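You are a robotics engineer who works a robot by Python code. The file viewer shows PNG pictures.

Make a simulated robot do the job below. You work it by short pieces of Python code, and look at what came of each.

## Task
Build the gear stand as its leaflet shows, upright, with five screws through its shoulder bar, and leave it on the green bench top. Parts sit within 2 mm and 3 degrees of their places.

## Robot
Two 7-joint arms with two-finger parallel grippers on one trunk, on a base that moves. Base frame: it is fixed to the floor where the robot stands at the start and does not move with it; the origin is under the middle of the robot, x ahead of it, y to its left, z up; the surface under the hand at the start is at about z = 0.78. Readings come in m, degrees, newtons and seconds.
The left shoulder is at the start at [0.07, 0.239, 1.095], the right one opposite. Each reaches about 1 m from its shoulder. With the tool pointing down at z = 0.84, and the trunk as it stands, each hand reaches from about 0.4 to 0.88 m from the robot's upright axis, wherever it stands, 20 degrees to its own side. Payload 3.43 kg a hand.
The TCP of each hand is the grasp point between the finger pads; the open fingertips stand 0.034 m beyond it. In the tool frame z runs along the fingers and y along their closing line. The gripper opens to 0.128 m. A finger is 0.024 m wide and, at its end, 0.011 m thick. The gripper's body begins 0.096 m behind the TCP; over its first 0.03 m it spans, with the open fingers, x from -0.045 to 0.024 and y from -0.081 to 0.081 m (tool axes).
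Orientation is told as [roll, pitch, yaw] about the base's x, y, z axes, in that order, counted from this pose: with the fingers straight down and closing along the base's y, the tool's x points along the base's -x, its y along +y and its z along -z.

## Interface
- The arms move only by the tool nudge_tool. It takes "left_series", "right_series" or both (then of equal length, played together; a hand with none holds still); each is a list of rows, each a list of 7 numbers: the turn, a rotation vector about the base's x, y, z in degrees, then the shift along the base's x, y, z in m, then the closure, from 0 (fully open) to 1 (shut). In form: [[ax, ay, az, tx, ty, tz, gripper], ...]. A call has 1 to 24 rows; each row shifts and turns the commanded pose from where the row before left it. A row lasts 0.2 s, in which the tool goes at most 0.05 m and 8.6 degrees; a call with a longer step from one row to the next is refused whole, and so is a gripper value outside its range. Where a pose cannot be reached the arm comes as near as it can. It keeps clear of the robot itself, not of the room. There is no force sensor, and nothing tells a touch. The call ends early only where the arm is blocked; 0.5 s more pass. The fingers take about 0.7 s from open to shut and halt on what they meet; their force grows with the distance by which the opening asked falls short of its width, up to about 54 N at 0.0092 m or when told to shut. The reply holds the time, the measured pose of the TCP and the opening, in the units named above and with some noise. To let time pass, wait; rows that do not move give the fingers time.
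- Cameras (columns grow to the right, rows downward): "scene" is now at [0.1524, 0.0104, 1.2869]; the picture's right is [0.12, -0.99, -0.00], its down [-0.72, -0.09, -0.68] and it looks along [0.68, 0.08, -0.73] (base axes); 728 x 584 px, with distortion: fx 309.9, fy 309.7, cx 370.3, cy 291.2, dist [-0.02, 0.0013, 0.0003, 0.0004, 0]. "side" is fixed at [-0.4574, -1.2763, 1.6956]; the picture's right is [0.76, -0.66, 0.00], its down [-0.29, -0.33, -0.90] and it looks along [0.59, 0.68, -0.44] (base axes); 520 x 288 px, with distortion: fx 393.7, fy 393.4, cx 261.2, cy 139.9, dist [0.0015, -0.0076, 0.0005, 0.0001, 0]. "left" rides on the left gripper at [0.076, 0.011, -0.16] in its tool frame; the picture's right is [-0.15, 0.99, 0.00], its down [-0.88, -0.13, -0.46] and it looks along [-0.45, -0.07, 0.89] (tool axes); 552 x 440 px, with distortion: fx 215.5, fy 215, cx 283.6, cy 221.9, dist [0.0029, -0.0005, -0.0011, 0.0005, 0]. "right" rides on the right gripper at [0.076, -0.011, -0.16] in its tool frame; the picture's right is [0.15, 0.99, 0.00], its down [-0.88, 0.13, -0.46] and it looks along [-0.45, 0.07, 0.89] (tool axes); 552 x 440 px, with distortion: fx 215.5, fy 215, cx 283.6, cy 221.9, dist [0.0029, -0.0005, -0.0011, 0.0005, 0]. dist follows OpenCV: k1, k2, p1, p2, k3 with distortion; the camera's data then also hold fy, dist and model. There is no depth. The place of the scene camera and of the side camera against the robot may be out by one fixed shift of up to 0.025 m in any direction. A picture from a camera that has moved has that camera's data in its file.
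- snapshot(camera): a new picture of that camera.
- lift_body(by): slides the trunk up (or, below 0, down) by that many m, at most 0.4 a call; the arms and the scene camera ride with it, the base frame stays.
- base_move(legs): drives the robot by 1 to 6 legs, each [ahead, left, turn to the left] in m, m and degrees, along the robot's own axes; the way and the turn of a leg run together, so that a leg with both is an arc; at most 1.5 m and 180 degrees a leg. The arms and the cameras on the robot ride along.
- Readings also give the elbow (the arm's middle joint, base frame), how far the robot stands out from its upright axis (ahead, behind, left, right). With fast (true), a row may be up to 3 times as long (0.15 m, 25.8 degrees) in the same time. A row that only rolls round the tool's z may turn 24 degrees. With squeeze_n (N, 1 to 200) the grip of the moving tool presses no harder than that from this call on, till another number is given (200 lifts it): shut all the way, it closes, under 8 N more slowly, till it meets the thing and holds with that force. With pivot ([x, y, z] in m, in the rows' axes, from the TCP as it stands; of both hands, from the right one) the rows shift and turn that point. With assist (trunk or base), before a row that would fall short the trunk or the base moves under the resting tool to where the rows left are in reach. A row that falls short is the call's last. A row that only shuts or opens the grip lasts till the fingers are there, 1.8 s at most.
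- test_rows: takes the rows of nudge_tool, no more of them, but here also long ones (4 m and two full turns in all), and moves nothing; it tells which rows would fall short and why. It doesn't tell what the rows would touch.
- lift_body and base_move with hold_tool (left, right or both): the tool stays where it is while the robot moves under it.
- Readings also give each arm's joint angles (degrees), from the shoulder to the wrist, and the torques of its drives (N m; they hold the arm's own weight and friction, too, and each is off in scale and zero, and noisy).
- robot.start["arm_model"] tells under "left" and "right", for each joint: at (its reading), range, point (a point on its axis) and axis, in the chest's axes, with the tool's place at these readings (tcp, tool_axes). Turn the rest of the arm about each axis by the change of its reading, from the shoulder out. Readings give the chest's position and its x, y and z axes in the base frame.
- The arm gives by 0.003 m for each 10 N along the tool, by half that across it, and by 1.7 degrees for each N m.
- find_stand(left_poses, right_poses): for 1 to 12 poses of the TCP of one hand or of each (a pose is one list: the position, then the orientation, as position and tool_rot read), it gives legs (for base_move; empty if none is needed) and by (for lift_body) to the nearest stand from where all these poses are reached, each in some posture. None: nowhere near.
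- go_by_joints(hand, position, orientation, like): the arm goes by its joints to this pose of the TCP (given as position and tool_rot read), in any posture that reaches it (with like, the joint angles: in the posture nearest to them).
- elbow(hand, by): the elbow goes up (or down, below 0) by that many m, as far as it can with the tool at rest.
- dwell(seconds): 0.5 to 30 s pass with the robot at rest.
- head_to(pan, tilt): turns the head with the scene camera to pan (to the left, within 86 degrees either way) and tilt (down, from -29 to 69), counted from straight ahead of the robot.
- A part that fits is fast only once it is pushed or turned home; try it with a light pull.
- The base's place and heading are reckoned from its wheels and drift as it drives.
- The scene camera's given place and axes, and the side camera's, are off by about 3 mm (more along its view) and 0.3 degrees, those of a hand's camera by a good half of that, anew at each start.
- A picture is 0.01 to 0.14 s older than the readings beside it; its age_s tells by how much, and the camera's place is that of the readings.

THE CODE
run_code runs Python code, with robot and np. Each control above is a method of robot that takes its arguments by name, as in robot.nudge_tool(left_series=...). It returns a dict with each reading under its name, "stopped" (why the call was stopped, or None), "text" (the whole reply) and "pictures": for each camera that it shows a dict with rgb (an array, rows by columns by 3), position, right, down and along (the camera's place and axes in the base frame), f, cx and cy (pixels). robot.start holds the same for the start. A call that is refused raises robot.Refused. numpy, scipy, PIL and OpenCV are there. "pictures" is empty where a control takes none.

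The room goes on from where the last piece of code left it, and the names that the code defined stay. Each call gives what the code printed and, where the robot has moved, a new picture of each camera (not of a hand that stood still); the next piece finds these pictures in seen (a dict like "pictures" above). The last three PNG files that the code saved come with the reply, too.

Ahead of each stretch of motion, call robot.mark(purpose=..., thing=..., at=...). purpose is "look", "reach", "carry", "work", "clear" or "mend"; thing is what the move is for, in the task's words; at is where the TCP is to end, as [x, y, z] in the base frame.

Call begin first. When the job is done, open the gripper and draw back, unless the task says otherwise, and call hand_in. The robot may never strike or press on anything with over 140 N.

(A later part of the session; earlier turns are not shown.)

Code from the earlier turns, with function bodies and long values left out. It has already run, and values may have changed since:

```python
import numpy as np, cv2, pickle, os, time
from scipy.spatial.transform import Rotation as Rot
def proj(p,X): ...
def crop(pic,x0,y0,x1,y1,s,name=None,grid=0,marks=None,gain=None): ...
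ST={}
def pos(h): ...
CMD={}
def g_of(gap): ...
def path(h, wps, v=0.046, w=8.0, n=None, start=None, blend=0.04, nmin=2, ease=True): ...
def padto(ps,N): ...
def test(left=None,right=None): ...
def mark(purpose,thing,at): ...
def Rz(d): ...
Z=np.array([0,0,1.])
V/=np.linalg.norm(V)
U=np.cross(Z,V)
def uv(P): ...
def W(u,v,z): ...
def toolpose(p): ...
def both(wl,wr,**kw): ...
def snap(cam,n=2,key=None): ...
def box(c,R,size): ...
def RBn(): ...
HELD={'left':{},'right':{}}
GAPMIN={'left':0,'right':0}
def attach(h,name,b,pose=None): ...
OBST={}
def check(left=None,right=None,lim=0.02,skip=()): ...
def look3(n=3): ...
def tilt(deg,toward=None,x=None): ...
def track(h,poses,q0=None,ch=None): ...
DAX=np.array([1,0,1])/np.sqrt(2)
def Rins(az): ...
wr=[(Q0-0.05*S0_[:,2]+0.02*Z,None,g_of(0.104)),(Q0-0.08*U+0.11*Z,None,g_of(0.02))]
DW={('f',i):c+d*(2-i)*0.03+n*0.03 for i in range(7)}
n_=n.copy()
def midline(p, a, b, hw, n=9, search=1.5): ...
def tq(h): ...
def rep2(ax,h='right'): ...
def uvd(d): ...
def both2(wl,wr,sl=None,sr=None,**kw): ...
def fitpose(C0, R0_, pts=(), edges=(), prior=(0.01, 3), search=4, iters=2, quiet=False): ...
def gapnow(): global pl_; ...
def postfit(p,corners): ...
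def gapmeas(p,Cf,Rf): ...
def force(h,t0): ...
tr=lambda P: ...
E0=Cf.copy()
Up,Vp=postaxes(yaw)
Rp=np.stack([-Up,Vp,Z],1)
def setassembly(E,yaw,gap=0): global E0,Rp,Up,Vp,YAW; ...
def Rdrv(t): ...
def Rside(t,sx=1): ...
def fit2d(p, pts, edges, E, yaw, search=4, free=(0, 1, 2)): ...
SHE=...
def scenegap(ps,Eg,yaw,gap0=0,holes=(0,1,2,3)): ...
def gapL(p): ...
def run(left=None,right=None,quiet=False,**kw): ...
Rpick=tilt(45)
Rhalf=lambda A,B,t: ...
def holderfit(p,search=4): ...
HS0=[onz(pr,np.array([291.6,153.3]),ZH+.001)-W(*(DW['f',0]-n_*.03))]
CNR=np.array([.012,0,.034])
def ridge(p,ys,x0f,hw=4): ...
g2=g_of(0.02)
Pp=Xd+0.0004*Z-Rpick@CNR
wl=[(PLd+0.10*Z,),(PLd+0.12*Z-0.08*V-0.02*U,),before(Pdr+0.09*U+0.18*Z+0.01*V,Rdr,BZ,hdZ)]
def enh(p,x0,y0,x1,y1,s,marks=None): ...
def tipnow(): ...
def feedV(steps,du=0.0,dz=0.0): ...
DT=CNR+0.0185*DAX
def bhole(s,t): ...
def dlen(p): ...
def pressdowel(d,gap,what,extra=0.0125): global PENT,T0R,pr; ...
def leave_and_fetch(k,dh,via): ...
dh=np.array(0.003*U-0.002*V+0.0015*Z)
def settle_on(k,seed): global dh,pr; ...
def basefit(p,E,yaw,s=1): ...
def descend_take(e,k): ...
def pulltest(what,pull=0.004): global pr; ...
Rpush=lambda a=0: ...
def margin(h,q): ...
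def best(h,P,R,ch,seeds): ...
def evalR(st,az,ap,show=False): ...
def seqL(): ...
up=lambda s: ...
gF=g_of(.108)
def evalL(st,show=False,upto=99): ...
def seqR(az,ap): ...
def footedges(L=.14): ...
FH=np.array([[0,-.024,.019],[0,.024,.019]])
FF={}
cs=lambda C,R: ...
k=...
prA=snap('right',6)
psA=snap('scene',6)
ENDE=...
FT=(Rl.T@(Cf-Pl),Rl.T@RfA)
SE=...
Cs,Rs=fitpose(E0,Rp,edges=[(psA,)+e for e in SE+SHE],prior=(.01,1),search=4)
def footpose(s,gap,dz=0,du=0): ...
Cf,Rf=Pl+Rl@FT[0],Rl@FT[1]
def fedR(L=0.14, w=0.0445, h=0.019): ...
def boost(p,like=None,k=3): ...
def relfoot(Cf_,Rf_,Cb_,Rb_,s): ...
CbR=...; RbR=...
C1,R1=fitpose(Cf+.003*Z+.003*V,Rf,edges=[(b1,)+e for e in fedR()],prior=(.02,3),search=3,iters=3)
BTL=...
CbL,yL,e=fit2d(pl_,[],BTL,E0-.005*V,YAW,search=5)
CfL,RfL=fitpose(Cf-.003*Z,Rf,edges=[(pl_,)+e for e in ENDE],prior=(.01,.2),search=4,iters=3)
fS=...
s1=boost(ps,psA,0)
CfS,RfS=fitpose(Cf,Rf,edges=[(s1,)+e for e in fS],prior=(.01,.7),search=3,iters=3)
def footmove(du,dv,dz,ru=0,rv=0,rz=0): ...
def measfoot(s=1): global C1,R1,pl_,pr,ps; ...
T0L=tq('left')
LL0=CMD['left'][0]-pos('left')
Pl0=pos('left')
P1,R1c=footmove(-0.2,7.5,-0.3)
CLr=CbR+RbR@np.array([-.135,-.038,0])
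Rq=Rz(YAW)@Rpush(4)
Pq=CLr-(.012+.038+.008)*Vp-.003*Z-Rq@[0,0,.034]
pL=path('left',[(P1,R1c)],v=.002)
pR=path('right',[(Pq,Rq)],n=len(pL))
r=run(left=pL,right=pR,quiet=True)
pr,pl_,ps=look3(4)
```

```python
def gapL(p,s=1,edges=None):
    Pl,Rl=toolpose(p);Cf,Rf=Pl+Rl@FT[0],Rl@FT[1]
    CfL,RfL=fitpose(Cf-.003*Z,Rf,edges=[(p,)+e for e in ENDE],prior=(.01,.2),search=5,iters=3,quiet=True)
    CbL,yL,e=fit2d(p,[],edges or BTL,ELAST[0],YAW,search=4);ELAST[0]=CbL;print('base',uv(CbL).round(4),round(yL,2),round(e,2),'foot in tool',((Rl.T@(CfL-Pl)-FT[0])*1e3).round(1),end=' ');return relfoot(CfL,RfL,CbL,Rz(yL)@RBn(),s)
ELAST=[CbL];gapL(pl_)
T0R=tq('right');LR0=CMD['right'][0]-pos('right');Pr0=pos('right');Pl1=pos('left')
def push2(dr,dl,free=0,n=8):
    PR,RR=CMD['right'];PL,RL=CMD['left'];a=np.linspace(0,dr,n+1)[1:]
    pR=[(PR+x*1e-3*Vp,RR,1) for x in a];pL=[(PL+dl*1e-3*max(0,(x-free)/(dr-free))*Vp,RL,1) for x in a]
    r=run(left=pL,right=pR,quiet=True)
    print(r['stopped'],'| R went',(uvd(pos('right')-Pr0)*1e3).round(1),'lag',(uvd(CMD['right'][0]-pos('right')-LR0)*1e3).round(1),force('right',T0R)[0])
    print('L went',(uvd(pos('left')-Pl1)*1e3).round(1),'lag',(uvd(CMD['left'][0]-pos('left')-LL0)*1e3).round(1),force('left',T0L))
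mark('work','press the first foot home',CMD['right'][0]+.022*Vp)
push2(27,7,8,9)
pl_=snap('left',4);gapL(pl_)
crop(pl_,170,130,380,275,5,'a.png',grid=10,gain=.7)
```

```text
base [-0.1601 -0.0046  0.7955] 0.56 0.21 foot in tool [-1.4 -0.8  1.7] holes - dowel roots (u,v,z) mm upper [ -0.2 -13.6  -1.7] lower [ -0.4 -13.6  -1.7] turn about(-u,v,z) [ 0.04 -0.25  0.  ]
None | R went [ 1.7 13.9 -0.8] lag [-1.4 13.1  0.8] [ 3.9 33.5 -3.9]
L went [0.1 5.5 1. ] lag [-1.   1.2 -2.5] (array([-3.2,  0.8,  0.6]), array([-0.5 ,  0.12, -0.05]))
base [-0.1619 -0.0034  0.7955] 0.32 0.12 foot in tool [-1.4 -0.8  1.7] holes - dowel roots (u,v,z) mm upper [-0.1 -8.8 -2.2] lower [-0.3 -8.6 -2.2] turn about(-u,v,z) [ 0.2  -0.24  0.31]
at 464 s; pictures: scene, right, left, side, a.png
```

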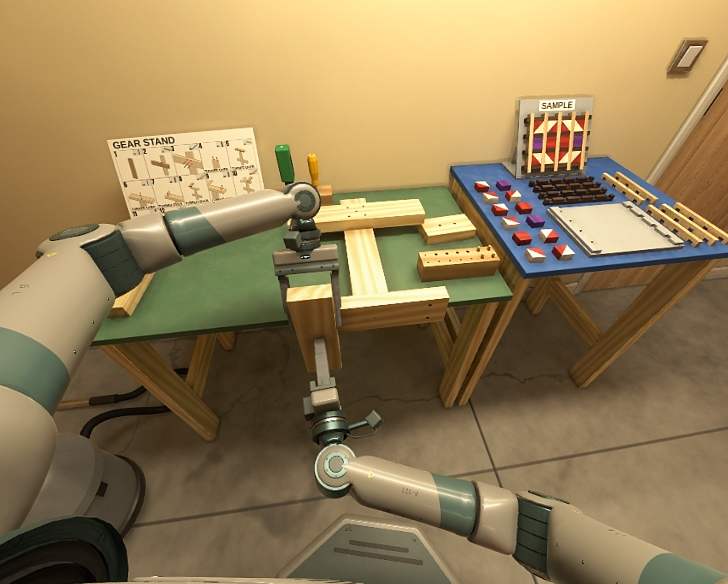

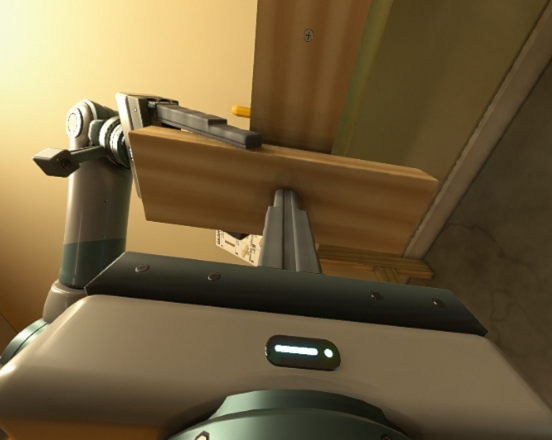

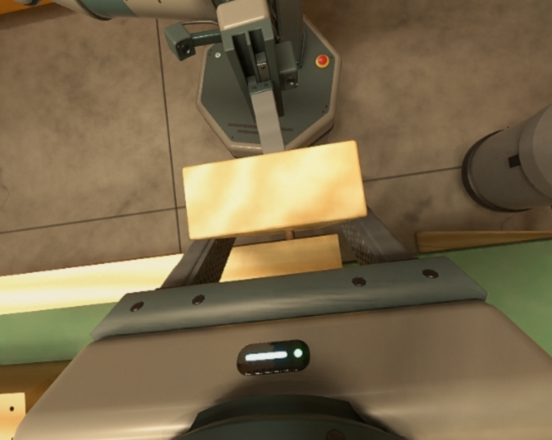

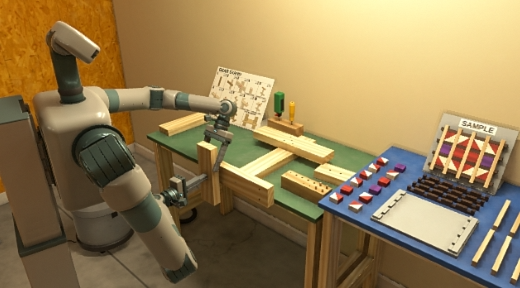

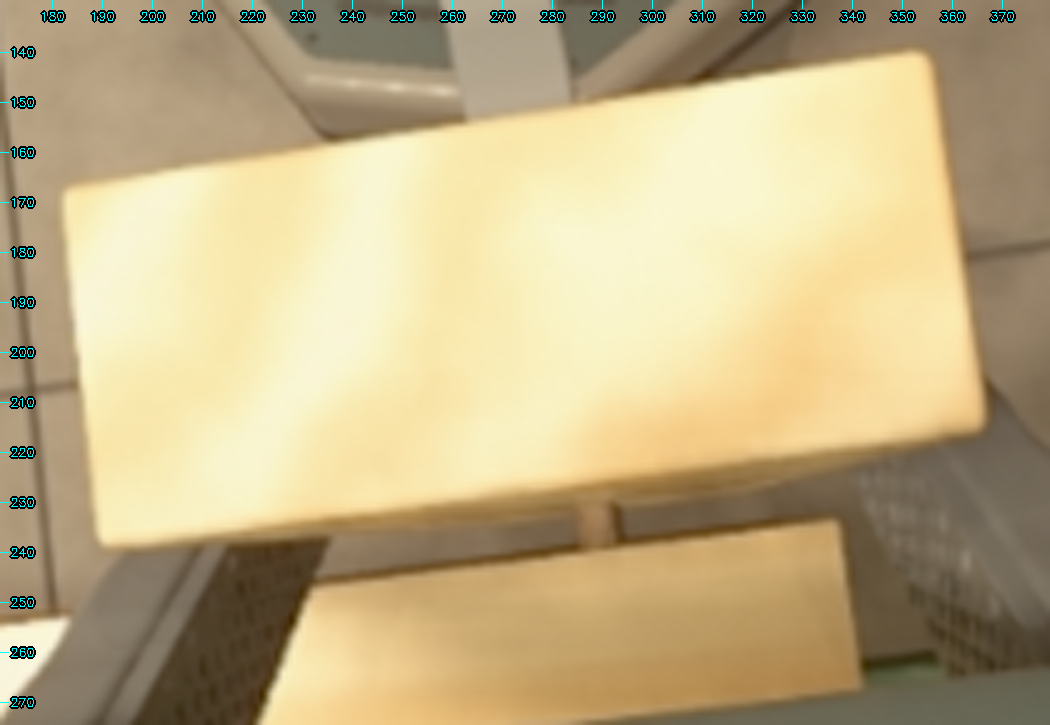

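```python
push2(15.5,7.5,0,6)
pl_=snap('left',4);gapL(pl_)
crop(pl_,170,130,380,275,5,'a.png',grid=10,gain=.7)
```

```text
None | R went [ 3.1 17.9 -0.1] lag [-2.6 24.6  0.1] [11.  60.2 -6.5]
L went [-0.3 10.1  0.7] lag [-0.6  4.1 -2.2] (array([-5. ,  2.7,  1.4]), array([-0.33,  0.21, -0.01]))
base [-0.1621 -0.0025  0.7955] 0.49 0.58 foot in tool [-1.4 -0.8  1.7] holes - dowel roots (u,v,z) mm upper [-0.2 -3.1 -1.5] lower [-0.5 -2.9 -1.5] turn about(-u,v,z) [ 0.19 -0.3   0.23]
at 466 s; pictures: scene, right, left, side, a.png
```

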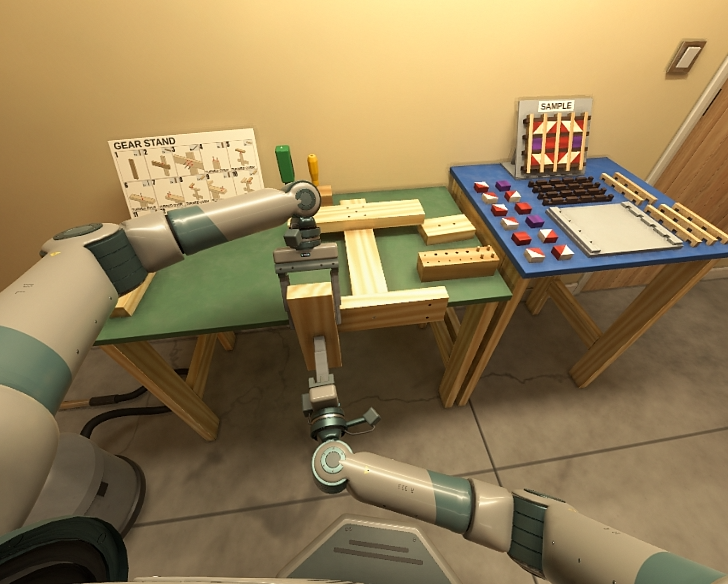

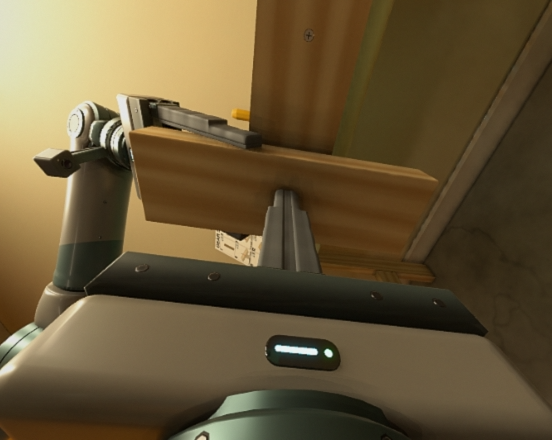

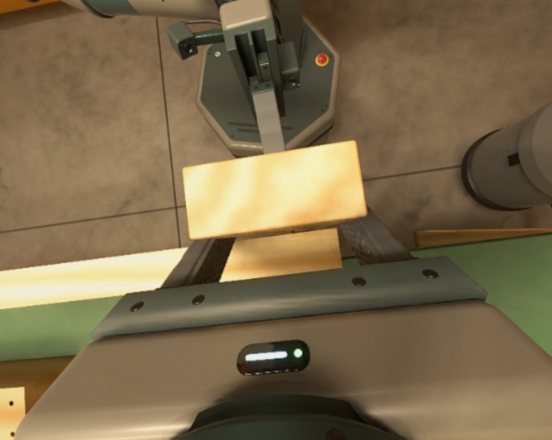

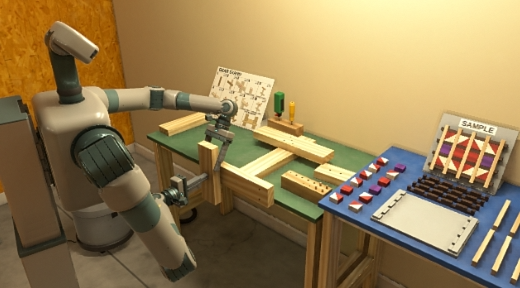

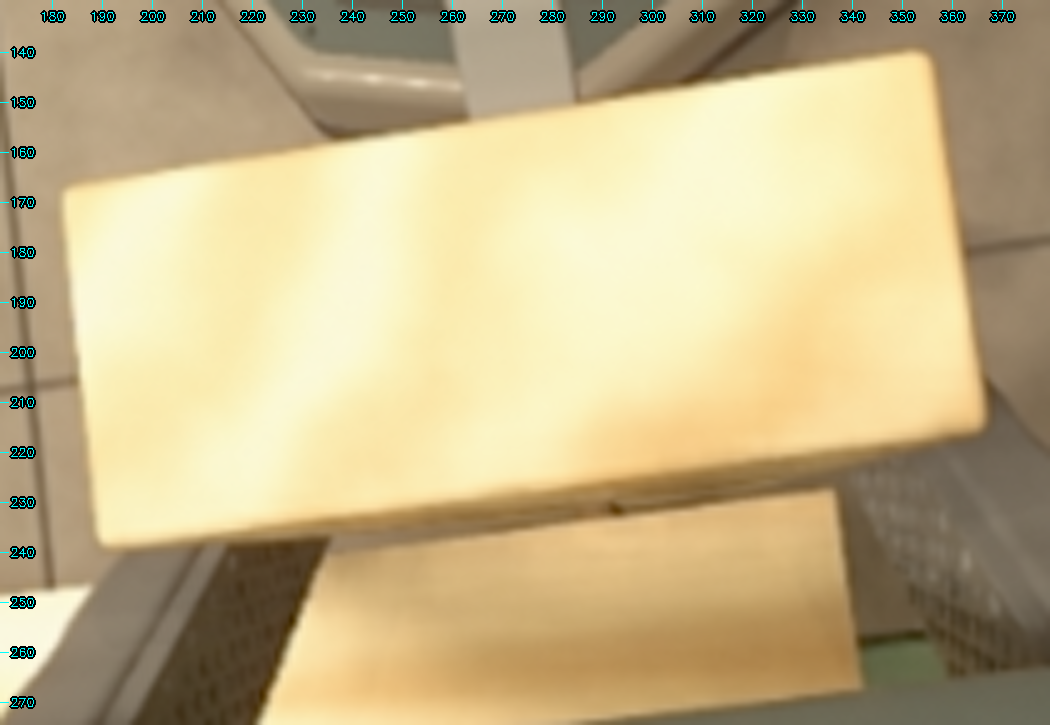

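```python
push2(3.0,10.0,0,4)
pl_=snap('left',4);gapL(pl_)
crop(pl_,170,130,380,275,5,'a.png',grid=10,gain=.7)
```

```text
None | R went [ 3.3 21.3 -1.1] lag [-2.8 24.2  1.1] [ 9.7 55.1 -3.2]
L went [-0.3 13.9  1.1] lag [-0.4 10.4 -2.6] (array([-5.1, 19.6,  0.1]), array([-0.33,  0.26, -0.18]))
base [-0.1608 -0.0034  0.7955] 0.31 0.56 foot in tool [-1.3 -0.8  1.7] holes - dowel roots (u,v,z) mm upper [-0.3  0.2 -1.3] lower [-0.5  0.2 -1.3] turn about(-u,v,z) [-0.04 -0.28  0.17]
at 467 s; pictures: scene, right, left, side, a.png
```

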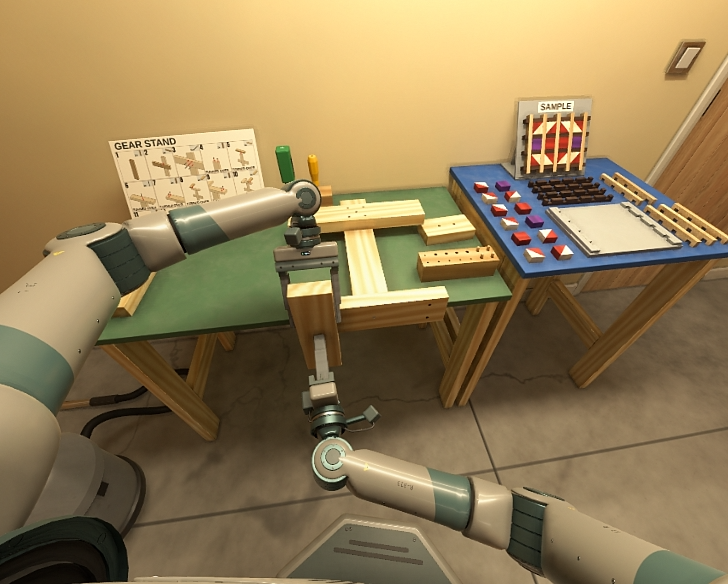

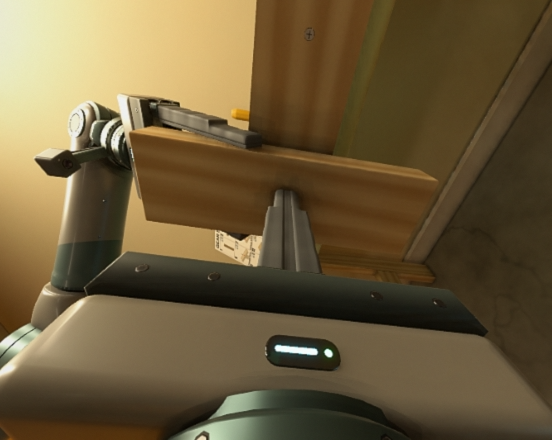

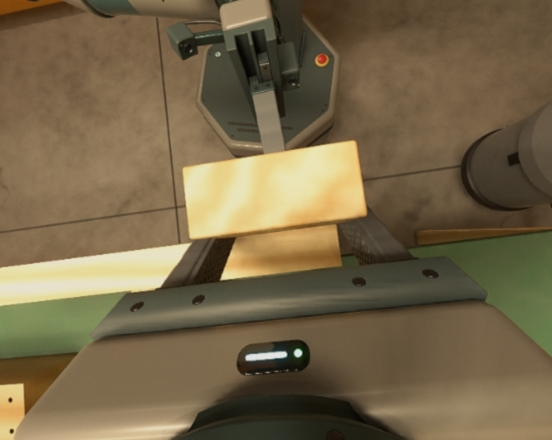

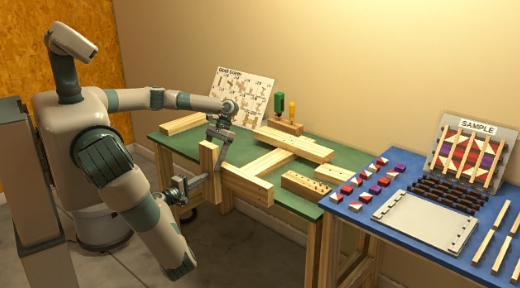

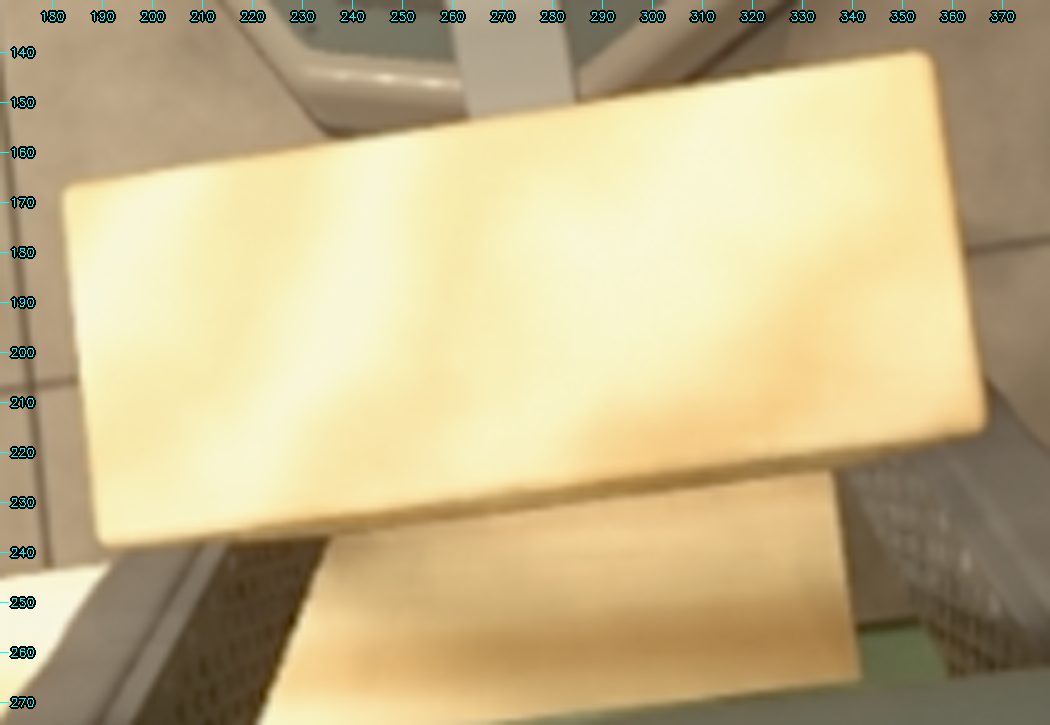

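```python
PR,RR=CMD['right'];PL,RL=CMD['left']
mark('work','first foot (light pull)',pos('left'))
pR=[(PR-x*1e-3*Vp+.002*U*min(1,x/24),RR,1) for x in(6,14,24,34,42,46)];pL=[(PL-x*1e-3*Vp+.0015*Z*min(1,x/10),RL,1) for x in(2.5,6,10,12,14,15)]
r=run(left=pL,right=pR,quiet=True)
print('L went',(uvd(pos('left')-Pl1)*1e3).round(1),'lag',(uvd(CMD['left'][0]-pos('left')-LL0)*1e3).round(1),force('left',T0L))
pl_=snap('left',4);gapL(pl_)
crop(pl_,170,130,380,275,5,'a.png',grid=10,gain=.7)
```

```text
L went [-1.3 11.8  0.8] lag [ 0.4 -2.6 -0.8] (array([-0.9, -6.8,  2.4]), array([-0.41, -0.12,  0.02]))
base [-0.1619 -0.0055  0.7955] 0.48 0.36 foot in tool [-1.3 -0.8  1.7] holes - dowel roots (u,v,z) mm upper [-0.1  0.3 -2.6] lower [-0.3  0.4 -2.6] turn about(-u,v,z) [ 0.18 -0.25  0.19]
at 469 s; pictures: scene, right, side, a.png
```

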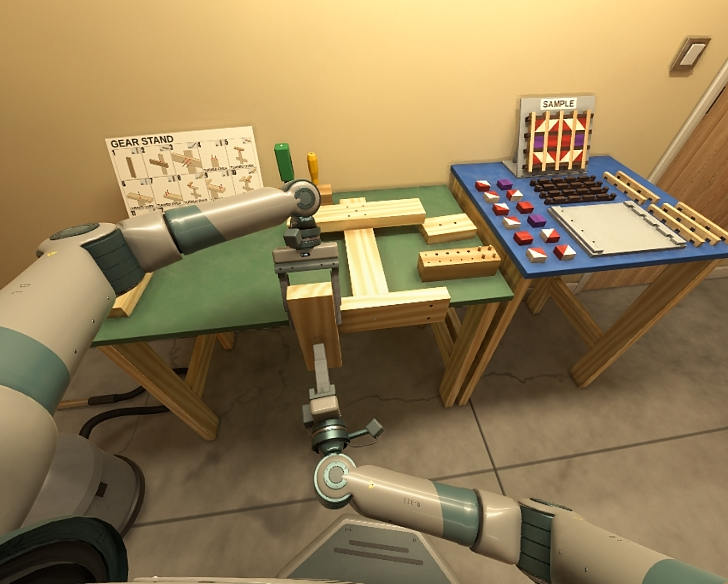

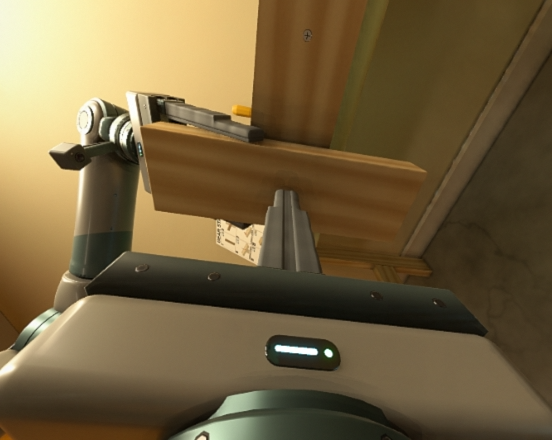

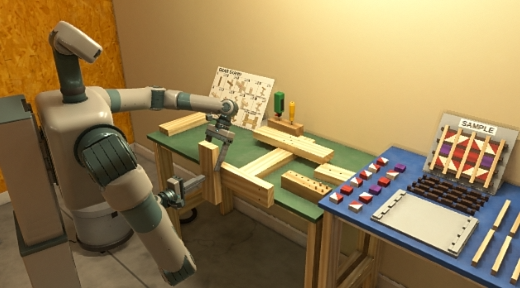

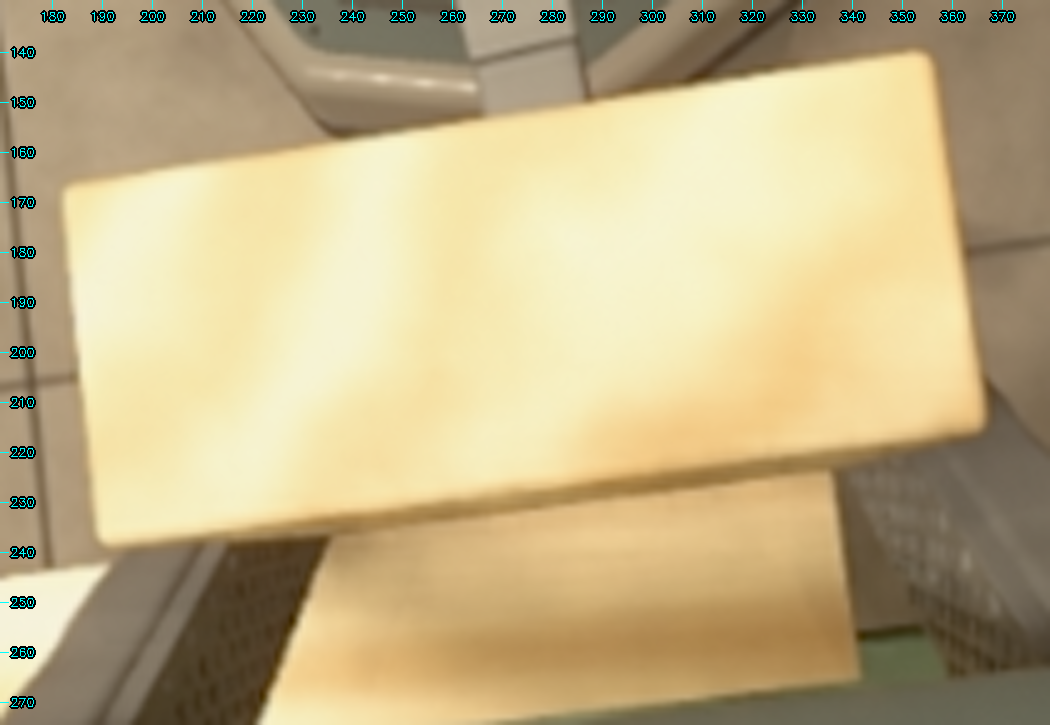

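```python
ps=snap('scene',5);HS0[0]=.008*U-.005*V;dhs=holderfit(ps,2)
setassembly(W(-.1615,-.004,.7955),0.5)
def footbox(s): return box(E0+s*.135*Up-.057*Vp,Rp,[.089,.038,.28])
OBST['footL']=footbox(1);OBST.pop('bd1');OBST.pop('bd2')
dh=W(0,0,0)*0+ (dhs@U-.002)*U+(dhs@V+.001)*V+.003*Z
OBST['holder']=box(W(*DW['f',3])+dh*[1,1,0]-.015*V-.03*Z,Rz(-1.5)@RBn(),[.215,.065,.06])
for k in[('f',5),('f',6),('n',5),('n',6)]: OBST['dw%s%d'%k]=box(W(*DW[k])+dh*[1,1,0]+.0067*Z,RBn(),[.008,.008,.0134])
print(uv(OBST['holder'][0]),uvd(dh))
HELD['left'].clear();GAPMIN['left']=0
cB,RfB,ywB=FF['B'];VB=RfB[:,1];gB=cB+.0133*Z-.062*VB;RB=Rz(ywB)@tilt(60)
PL,RL=CMD['left'];gF=g_of(.106);sL=(PL+.002*Vp,RL,gF)
k=('n',5);Pp=W(*DW[k])+dh+0.0012*Z-Rpick@CNR
PR,RR=CMD['right'];sR=(PR,RR,1)
wl=[(PL+.065*Vp+.055*Z,tilt(-20),gF),(W(.2,.05,.97),tilt(10),gF),(gB+.085*Z-.012*VB,Rz(ywB)@tilt(42),gF)]
wr=[(PR-.02*V-.06*U+.02*Z,RR,1),(W(-.32,-.09,.94),Rhalf(RR,Rpick,.6),g2),(Pp+.06*Z-.02*V,Rpick,g2),(Pp+.022*Z-.001*V,)]
pL,pR=both2(wl,wr,sL,sR,blend=.025);pL=[(PL+.002*Vp,RL,1),sL]+pL;pR=[sR,sR]+pR
check(pL,pR,frm=1,lim=.03);test(pL,pR);track('left',pL);track('right',pR);
```

```text
Traceback (most recent call last):
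  File "code262", line 1, in <module>
    ps=snap('scene',5);HS0[0]=.008*U-.005*V;dhs=holderfit(ps,2)
                                                ~~~~~~~~~^^^^^^
  File "code182", line 9, in holderfit
    s=least_squares(lambda x:np.concatenate([proj(p,m+x)-u for m,u in obs]),np.zeros(3),x_scale=1e-3)
  File "code182", line 9, in <lambda>
    s=least_squares(lambda x:np.concatenate([proj(p,m+x)-u for m,u in obs]),np.zeros(3),x_scale=1e-3)
                             ~~~~~~~~~~~~~~^^^^^^^^^^^^^^^^^^^^^^^^^^^^^^^^
ValueError: need at least one array to concatenate
at 469 s; pictures: none, as the robot has not moved
```

```python
print(DW, n_, uvd(n_))
M=np.array([W(*(DW['f',i]-n_*0.03)) for i in range(5)])
crop(ps,410,235,510,285,10,'a.png',grid=10,marks=proj(ps,np.vstack([M+HS0[0],[W(*DW[k])+HS0[0] for k in DW]])),gain=.9)
```

```text
{('f', 0): array([-0.3336,  0.1287,  0.8365]), ('f', 1): array([-0.3636,  0.1279,  0.8365]), ('f', 2): array([-0.3936,  0.1271,  0.8365]), ('f', 3): array([-0.4236,  0.1263,  0.8365]), ('f', 4): array([-0.4536,  0.1255,  0.8365]), ('f', 5): array([-0.4836,  0.1247,  0.8365]), ('f', 6): array([-0.5136,  0.1239,  0.8365]), ('n', 5): array([-0.4828,  0.0947,  0.8365]), ('n', 6): array([-0.5128,  0.0939,  0.8365])} [-0.0267  0.9996  0.    ] [0.996  0.0896 0.    ]
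at 469 s; pictures: a.png
```

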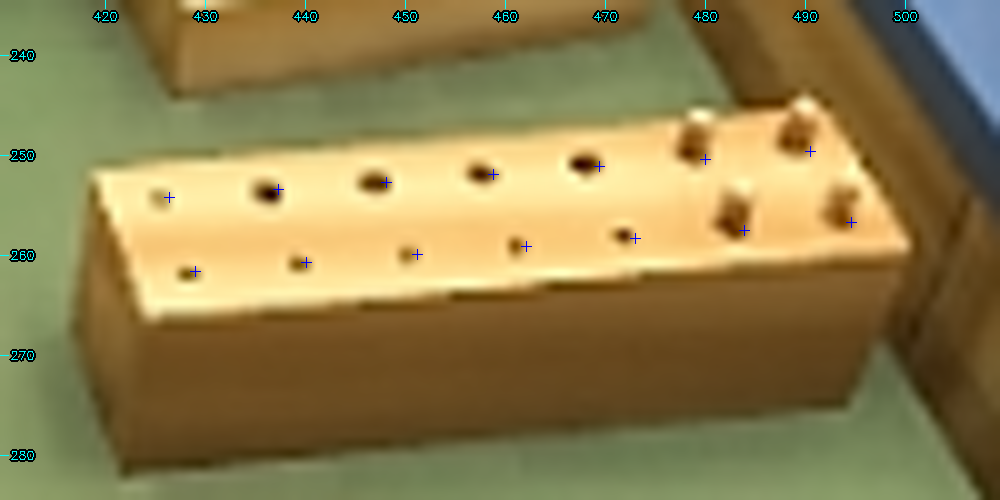

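```python
setassembly(W(-.1615,-.004,.7955),0.5)
def footbox(s): return box(E0+s*.135*Up-.057*Vp,Rp,[.089,.038,.28])
OBST['footL']=footbox(1);OBST.pop('bd1');OBST.pop('bd2')
dh=.009*U-.005*V+.003*Z
OBST['holder']=box(W(*DW['f',3])+dh*[1,1,0]-.015*V-.03*Z,Rz(-1.5)@RBn(),[.215,.065,.06])
for k in[('f',5),('f',6),('n',5),('n',6)]: OBST['dw%s%d'%k]=box(W(*DW[k])+dh*[1,1,0]+.0067*Z,RBn(),[.008,.008,.0134])
print(uv(OBST['holder'][0]),uvd(dh))
HELD['left'].clear();GAPMIN['left']=0
cB,RfB,ywB=FF['B'];VB=RfB[:,1];gB=cB+.0133*Z-.062*VB;RB=Rz(ywB)@tilt(60)
PL,RL=CMD['left'];gF=g_of(.106);sL=(PL+.002*Vp,RL,gF)
k=('n',5);Pp=W(*DW[k])+dh+0.0012*Z-Rpick@CNR
PR,RR=CMD['right'];sR=(PR,RR,1)
wl=[(PL+.065*Vp+.055*Z,tilt(-20),gF),(W(.2,.05,.97),tilt(10),gF),(gB+.085*Z-.012*VB,Rz(ywB)@tilt(42),gF)]
wr=[(PR-.02*V-.06*U+.02*Z,RR,1),(W(-.32,-.09,.94),Rhalf(RR,Rpick,.6),g2),(Pp+.06*Z-.02*V,Rpick,g2),(Pp+.022*Z-.001*V,)]
pL,pR=both2(wl,wr,sL,sR,blend=.025);pL=[(PL+.002*Vp,RL,1),sL]+pL;pR=[sR,sR]+pR
check(pL,pR,frm=1,lim=.03);test(pL,pR);track('left',pL);track('right',pR);
```

```text
[-0.4146  0.1063  0.8065] [ 0.009 -0.005  0.003]
rows 19 near: l.tip-1/footL -29@1, l.tip+1/footL -25@1, l.fin+1/footL -17@1, l.fin-1/footL -17@1, l.tip-1/basebar 1@2, l.tip+1/basebar 7@1, r.tip+1/dwn5 13@18, r.tip-1/dwn5 13@18, r.tip-1/dwn6 13@18, r.tip+1/footL 18@1, r.tip-1/footL 18@1, l.fin+1/basebar 21@1, l.fin-1/basebar 21@1, r.tip+1/holder 26@18, r.tip-1/holder 26@18, r.tip-1/dwf6 27@18, r.tip-1/dwf5 28@18, r.tip+1/dwf5 28@18, l.body/footL 28@1
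every row is in reach
left max err 0.0001 at 0 end [ 64.  86. -82.  86.  73. -31.  23.] min [  64.   33.  -82.   83.   68. -101.   23.] max [ 81.  86. -77. 106. 102. -31.  66.] step 9.0
right max err 0.0002 at 18 end [ 38.  18. -18.  94.  25. -79.   7.] min [ 17.   6. -83.  94. -69. -88.  -8.] max [ 38.  22. -18. 134.  26. -65.   9.] step 9.0
at 469 s; pictures: scene, side
```

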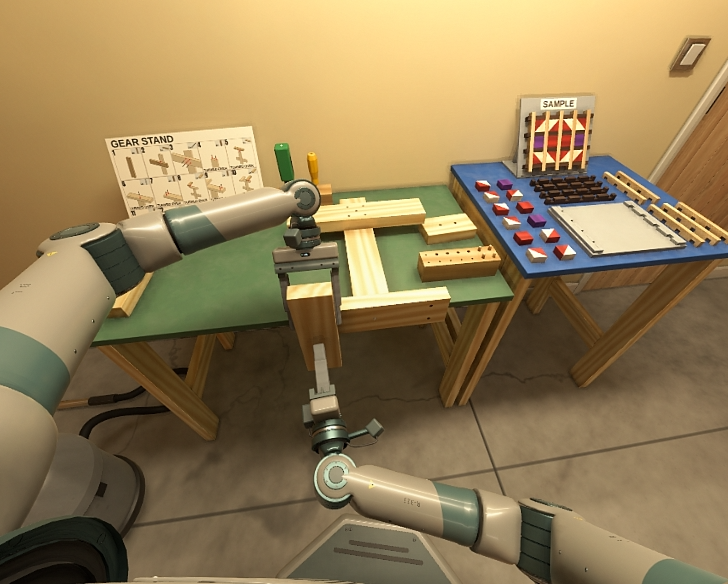

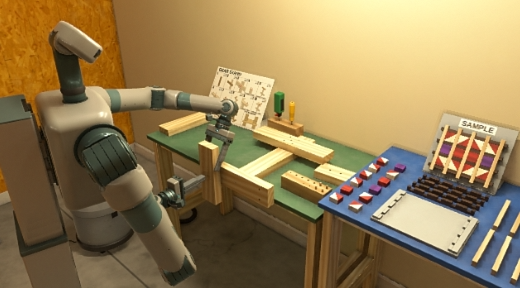

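```python
wl=[(PL+.018*Vp+.04*Z,RL,gF),(PL+.075*Vp+.075*Z,tilt(-18),gF),(W(.2,.06,.97),tilt(10),gF),(gB+.085*Z-.012*VB,Rz(ywB)@tilt(42),gF)]
pL,pR=both2(wl,wr,sL,sR,blend=.025);pL=[(PL+.002*Vp,RL,1),sL]+pL;pR=[sR,sR]+pR
check(pL,pR,frm=2,lim=.02);test(pL,pR)
```

```text
rows 19 near: l.tip-1/footL 6@4, l.fin-1/footL 6@2, l.tip-1/basebar 8@2, l.tip+1/basebar 10@2, l.tip+1/footL 11@2, l.fin+1/footL 11@2, r.tip+1/dwn5 13@18, r.tip-1/dwn5 13@18, r.tip-1/dwn6 13@18
every row is in reach
at 469 s; pictures: scene, side
```

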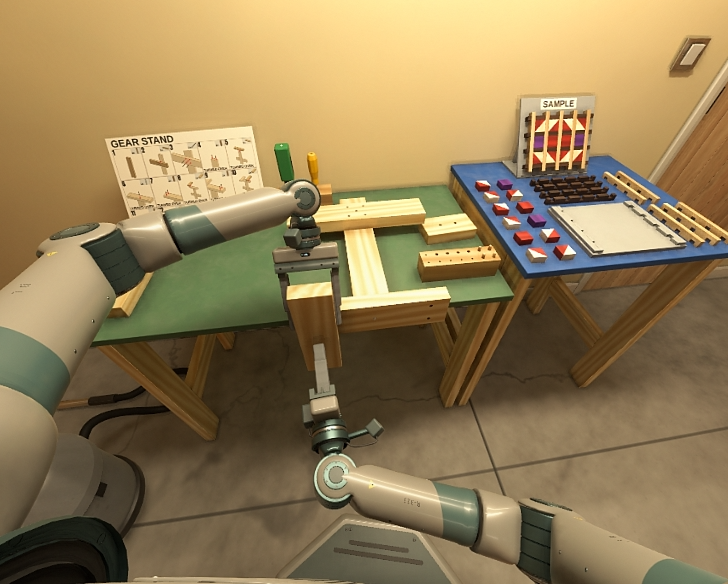

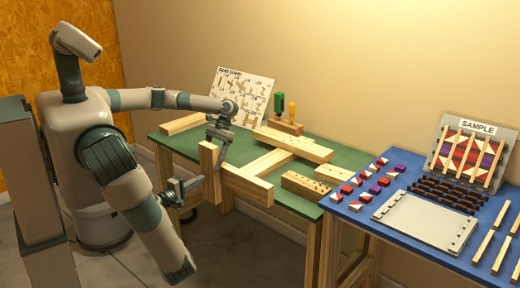

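```python
wl=[(PL+.018*Vp+.04*Z,RL,gF),(PL+.095*Vp+.08*Z,tilt(-15),gF),(W(.2,.08,.97),tilt(10),gF),(gB+.085*Z-.012*VB,Rz(ywB)@tilt(42),gF)]
pL,pR=both2(wl,wr,sL,sR,blend=.025);pL=[(PL+.002*Vp,RL,1),sL]+pL;pR=[sR,sR]+pR
check(pL,pR,frm=2,lim=.02)
mark('reach','next dowel and second foot',Pp)
r=run(left=pL,right=pR,quiet=True);print(r['stopped'],ST['left_joint angles'],ST['right_joint angles'])
e=settle_on(k,dh)
pl_=snap('left',5);ps=snap('scene',5)
crop(pl_,170,0,400,240,4,'b.png',grid=20,marks=proj(pl_,cs(cB,RfB)),gain=.8)
```

```text
rows 19 near: l.fin-1/footL 6@2, l.tip-1/footL 6@2, l.tip-1/basebar 8@2, l.tip+1/basebar 10@2, l.tip+1/footL 11@2, l.fin+1/footL 11@2, r.tip+1/dwn5 13@18, r.tip-1/dwn5 13@18, r.tip-1/dwn6 13@18
None [60.7, 86.3, -78.9, 87.0, 72.6, -31.2, 23.3] [37.7, 18.4, -18.2, 95.3, 25.2, -79.8, 7.1]
holder shift u,v,z mm [ 6.8 -5.5  2.3] 5 0.63
corner - hole [-1.3 -0.6 22.9]
at 473 s; pictures: scene, right, left, side, a.png, b.png
```

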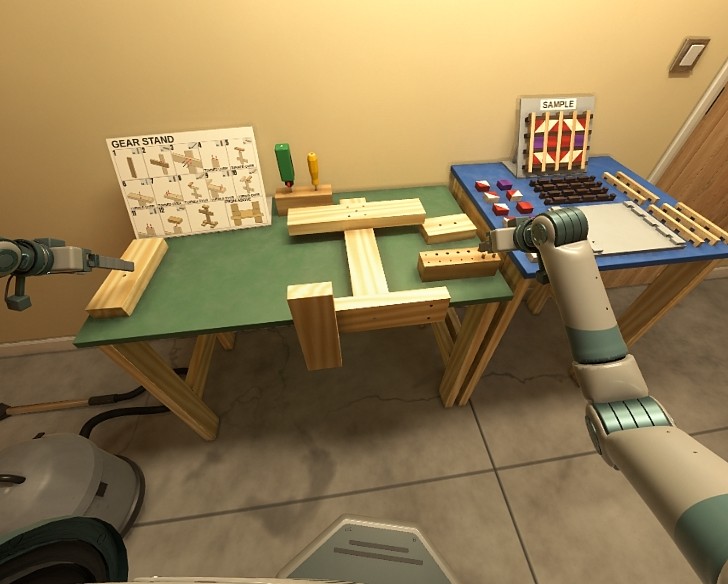

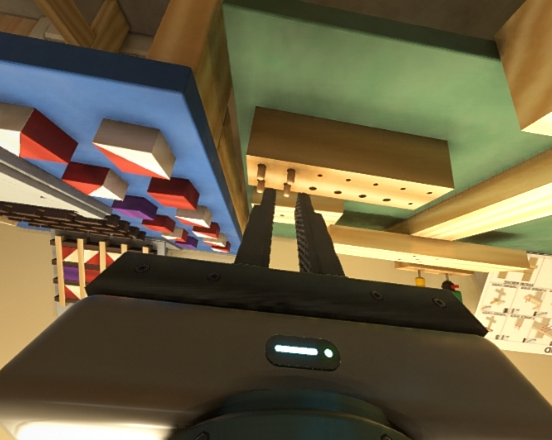

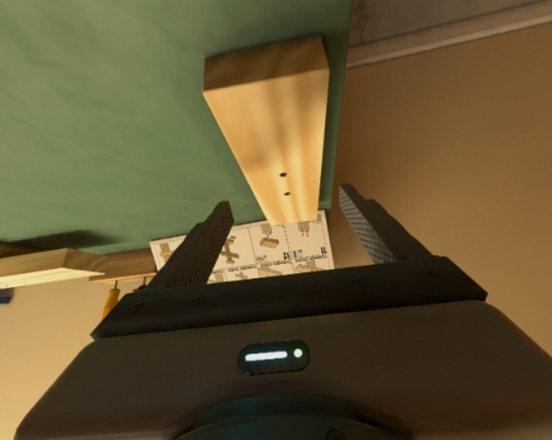

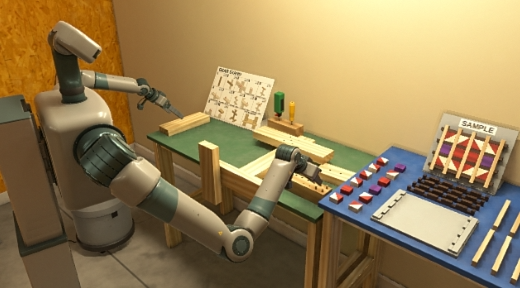

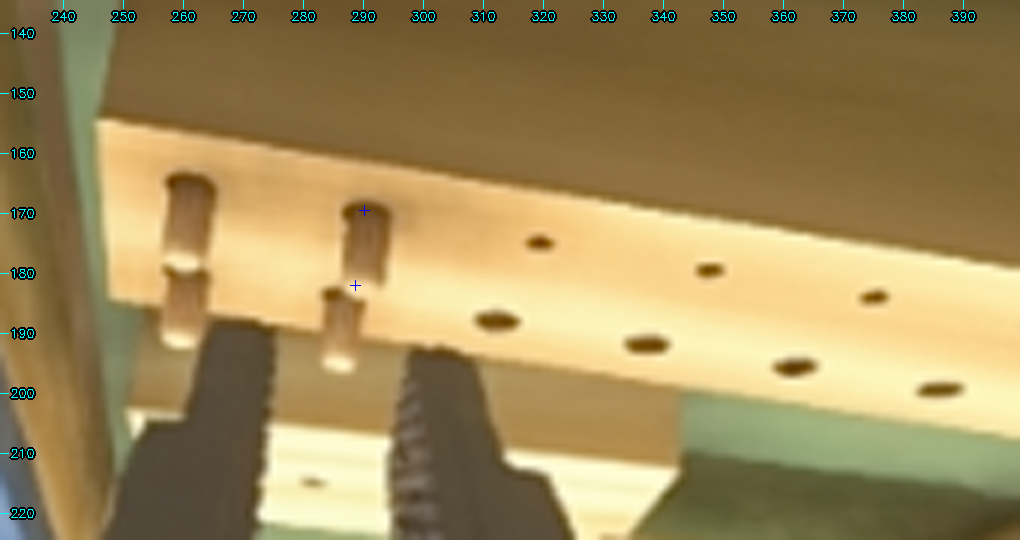

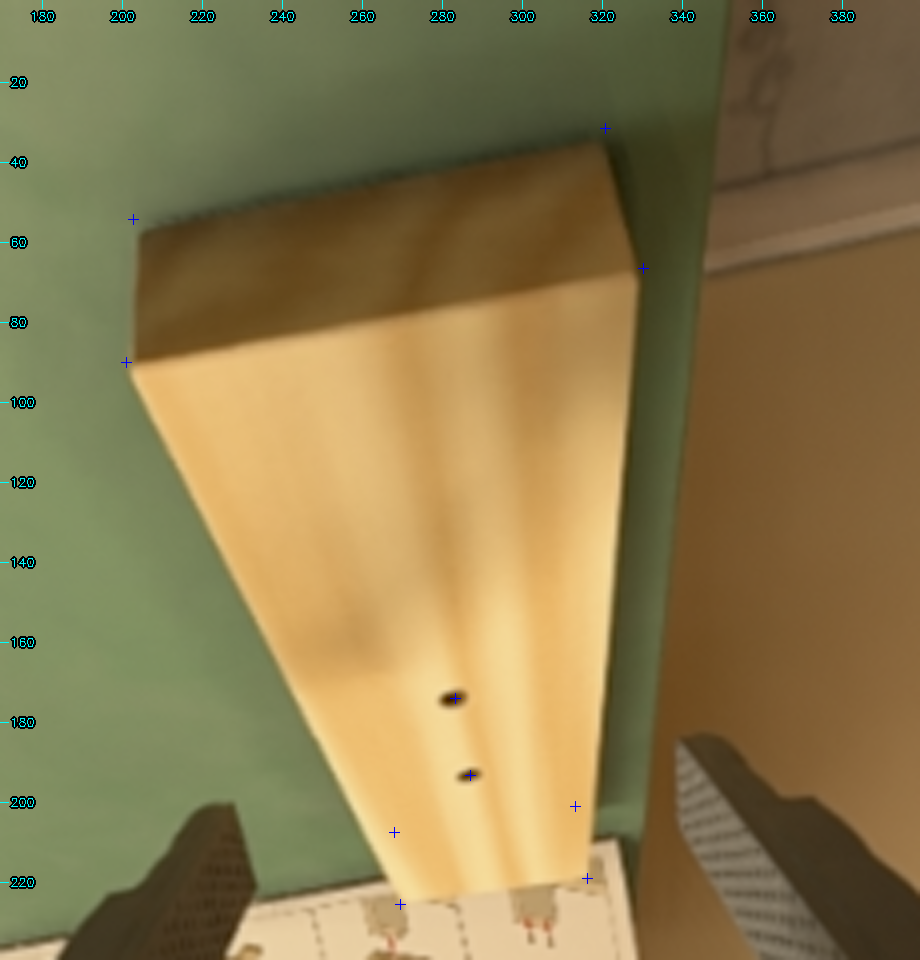

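```python
gB=cB+.0133*Z-.060*VB
P0,R0c=CMD['right'];P1=P0-e+0.0008*Z-0.001*V+.0005*U
pL=path('left',[(gB+.04*Z-.005*VB,Rz(ywB)@tilt(57)),(gB,RB)]);pL+=[(gB,RB,g_of(.098))]
pR=[(P1+dz*Z,R0c,g2) for dz in(.018,.012,.007,.003,0,0)];n=max(len(pL),len(pR));pL=padto(pL,n)+[(gB,RB,1)];pR=padto(pR,n)+[(P1,R0c,1)]
check(pL[:-1],pR[:-1],lim=.008);test(pL,pR)
r=run(left=pL,right=pR,quiet=True);print(r['stopped'],ST['left_finger_gap'],ST['right_finger_gap'],ST['left_joint angles'])
GAPMIN['right']=0.008;OBST.pop('dw%s%d'%k)
attach('right','dowel',box(P1+R0c@(CNR+0.002*DAX),RBn(),[.008,.008,.03]))
pl_=snap('left',5)
Cf,Rf=fitpose(cB+.004*VB+.002*Z,RfB,edges=[(pl_,)+e for e in ENDE],prior=(0.01,.3),search=6,iters=3)
Pl,Rl=toolpose(pl_);FTA=FT;FT=(Rl.T@(Cf-Pl),Rl.T@RfB);print(FT[0].round(4),FTA[0].round(4))
OBST.pop('footB');GAPMIN['left']=.089;HELD['left']['foot']=(FT[0],FT[1],np.array([.0445,.14,.019]))
crop(pl_,160,110,400,260,4,'a.png',grid=20,marks=proj(pl_,cs(Cf,Rf)),gain=.7)
```

```text
rows 6 near: r.tip+1/holder 4@4, r.tip-1/holder 4@4, r.tip-1/dwn5 4@1, l.fin-1/footB 4@5, l.tip-1/footB 5@5, l.tip+1/footB 5@5, l.fin+1/footB 5@5, l.tip+1/bench 5@4, l.tip-1/bench 5@4, r.tip-1/dwn6 7@1, r.tip+1/dwn5 8@1
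every row is in reach
None 0.0889 0.0059 [21.3, 78.7, -51.8, 81.2, -9.9, -10.4, 98.8]
fit shift(body) mm [ 1.9  0.9 -0.2] turn(body) deg [ 0.04  0.14 -0.03] pts [] edges [(13, 0.05), (3, -0.31), (8, 0.13), (14, -0.02)]
[-0.0241 -0.0006  0.0606] [-0.024   0.      0.0623]
at 476 s; pictures: scene, right, left, side, a.png
```

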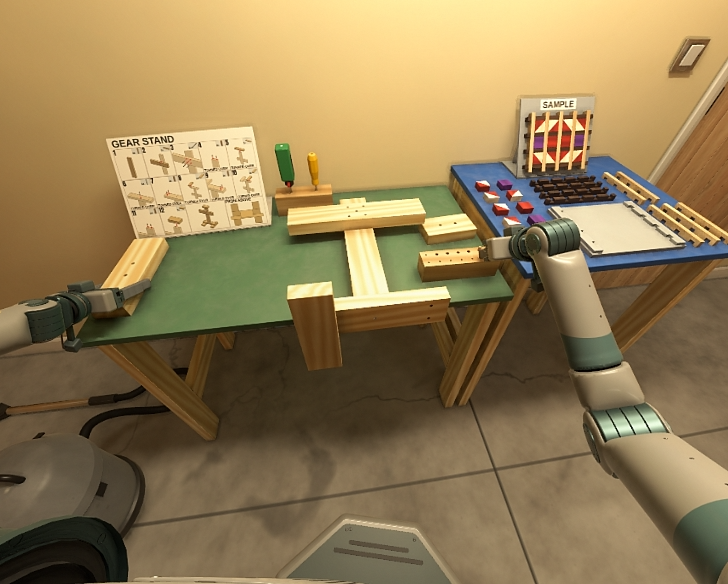

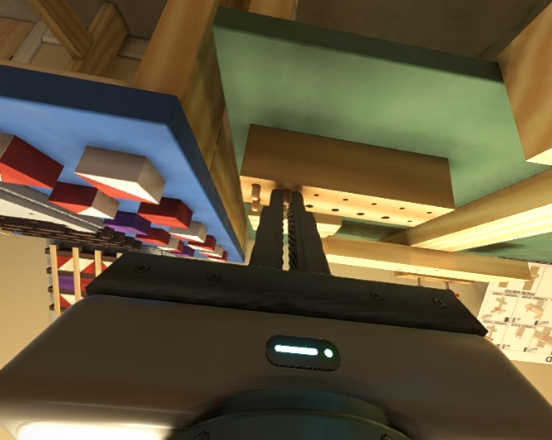

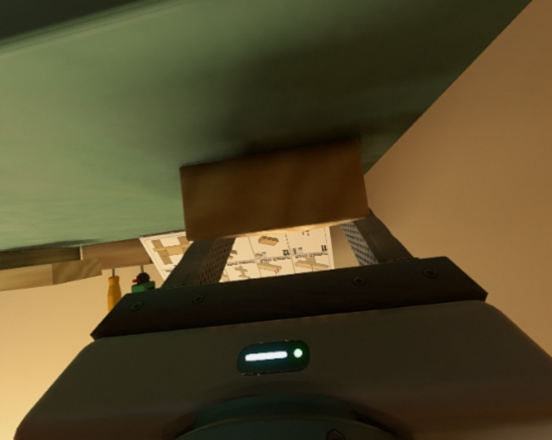

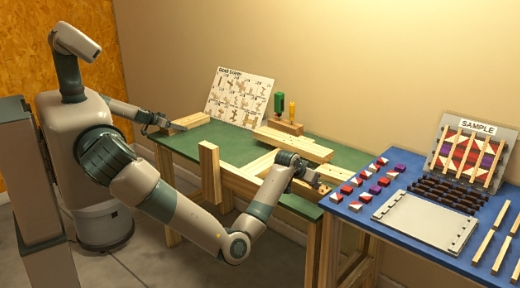

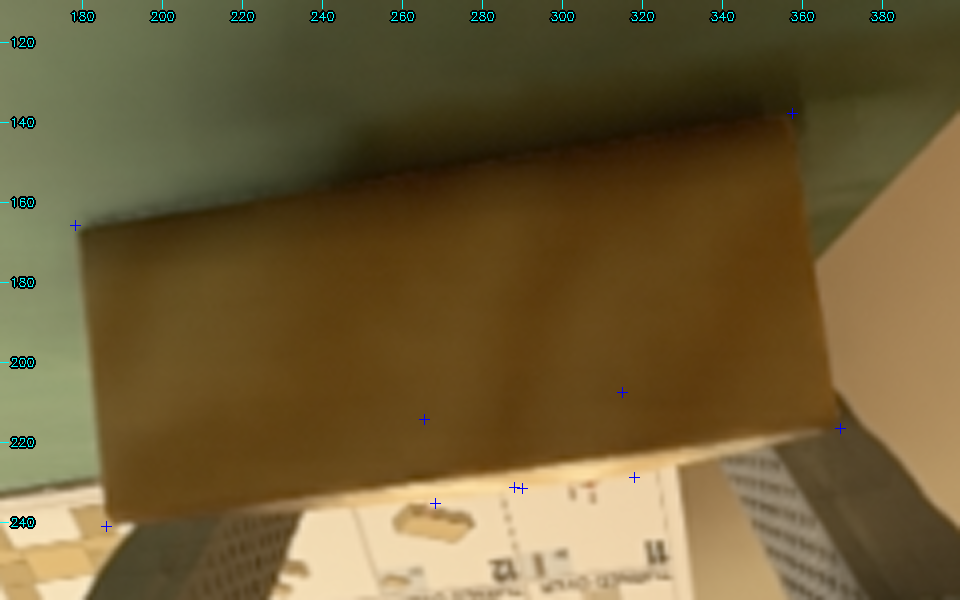

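```python
psB=snap('scene',5)
Cs,Rs=fitpose(E0+.002*U,Rp,edges=[(psB,)+e for e in [([-.08,-.038,.0445],[.17,-.038,.0445]),SE[2],SE[4],([-.06,-.038,-.0445],[.17,-.038,-.0445]),SE[7]]+SHE],prior=(.01,1),search=4);print('scene base',uv(Cs),np.degrees(np.arctan2(Rs[:,1]@U,Rs[:,1]@V)))
Ri=Rz(YAW)@Rins(80);H=bhole(-1,-1);print(uv(H))
Pi=H+.0025*Z-0.008*V-Ri@DT
P0,R0c=CMD['right'];up=[(P0+dz*Z,R0c,1) for dz in(.005,.014,.028)]
PL,RL=CMD['left'];upL=[(PL+dz*Z,RL,1) for dz in(.006,.018,.04)]
Lw=(W(-.21,-.01,.987),tilt(25))
wl=[(W(.42,.1,.93),tilt(50)),(W(.15,.03,1.02),tilt(33)),(W(-.1,0,1.0),tilt(27)),Lw]
wr=[(P0+.05*Z-.03*V,),(W(-.42,-.085,.885),Rhalf(R0c,Ri,.45)),(Pi-.035*V-.01*U+.01*Z,Ri),(Pi,)]
pL,pR=both2(wl,wr,upL[-1],up[-1],blend=.025);pL=upL+pL;pR=up+pR
check(pL,pR,frm=2,lim=.03);test(pL,pR);track('left',pL);track('right',pR);
```

```text
fit shift(body) mm [-0.1  0.   0.3] turn(body) deg [0.25 0.22 0.22] pts [] edges [(14, 0.08), (14, -0.05), (14, -0.03), (14, 0.12), (13, 0.01), (14, -0.03), (14, -0.06), (14, -0.09), (14, 0.15), (14, -0.15), (14, -0.09), (14, 0.0)]
scene base [-0.1594 -0.004   0.7958] 0.7230873304573757
[-0.2968 -0.0408  0.7715]
rows 23 near: r.dowel/holder 6@2, r.dowel/basebar 9@22, r.tip-1/dwn6 13@2, r.tip+1/holder 23@2, r.tip-1/holder 23@2, r.dowel/dwf5 23@2, r.dowel/dwn6 24@2, r.dowel/dwf6 25@2, r.tip-1/dwf6 25@2, r.tip-1/dwf5 26@2, r.tip+1/dwf5 26@2, r.tip-1/basebar 26@22, r.tip+1/basebar 26@22, l.foot/bench 29@2
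every row is in reach
left max err 0.0002 at 3 end [  75.   13.  -71.  102.   52. -110.   90.] min [  24.   13.  -71.   81.   -8. -111.   59.] max [ 75.  89. -54. 127.  56. -10.  97.] step 16.0
right max err 0.0002 at 2 end [ 29.  46. -66.  97.   3.  15. -55.] min [  9.  18. -66.  93.   3. -83. -56.] max [ 38.  50. -18. 123.  26.  15.   8.] step 8.0
at 476 s; pictures: scene, side
```

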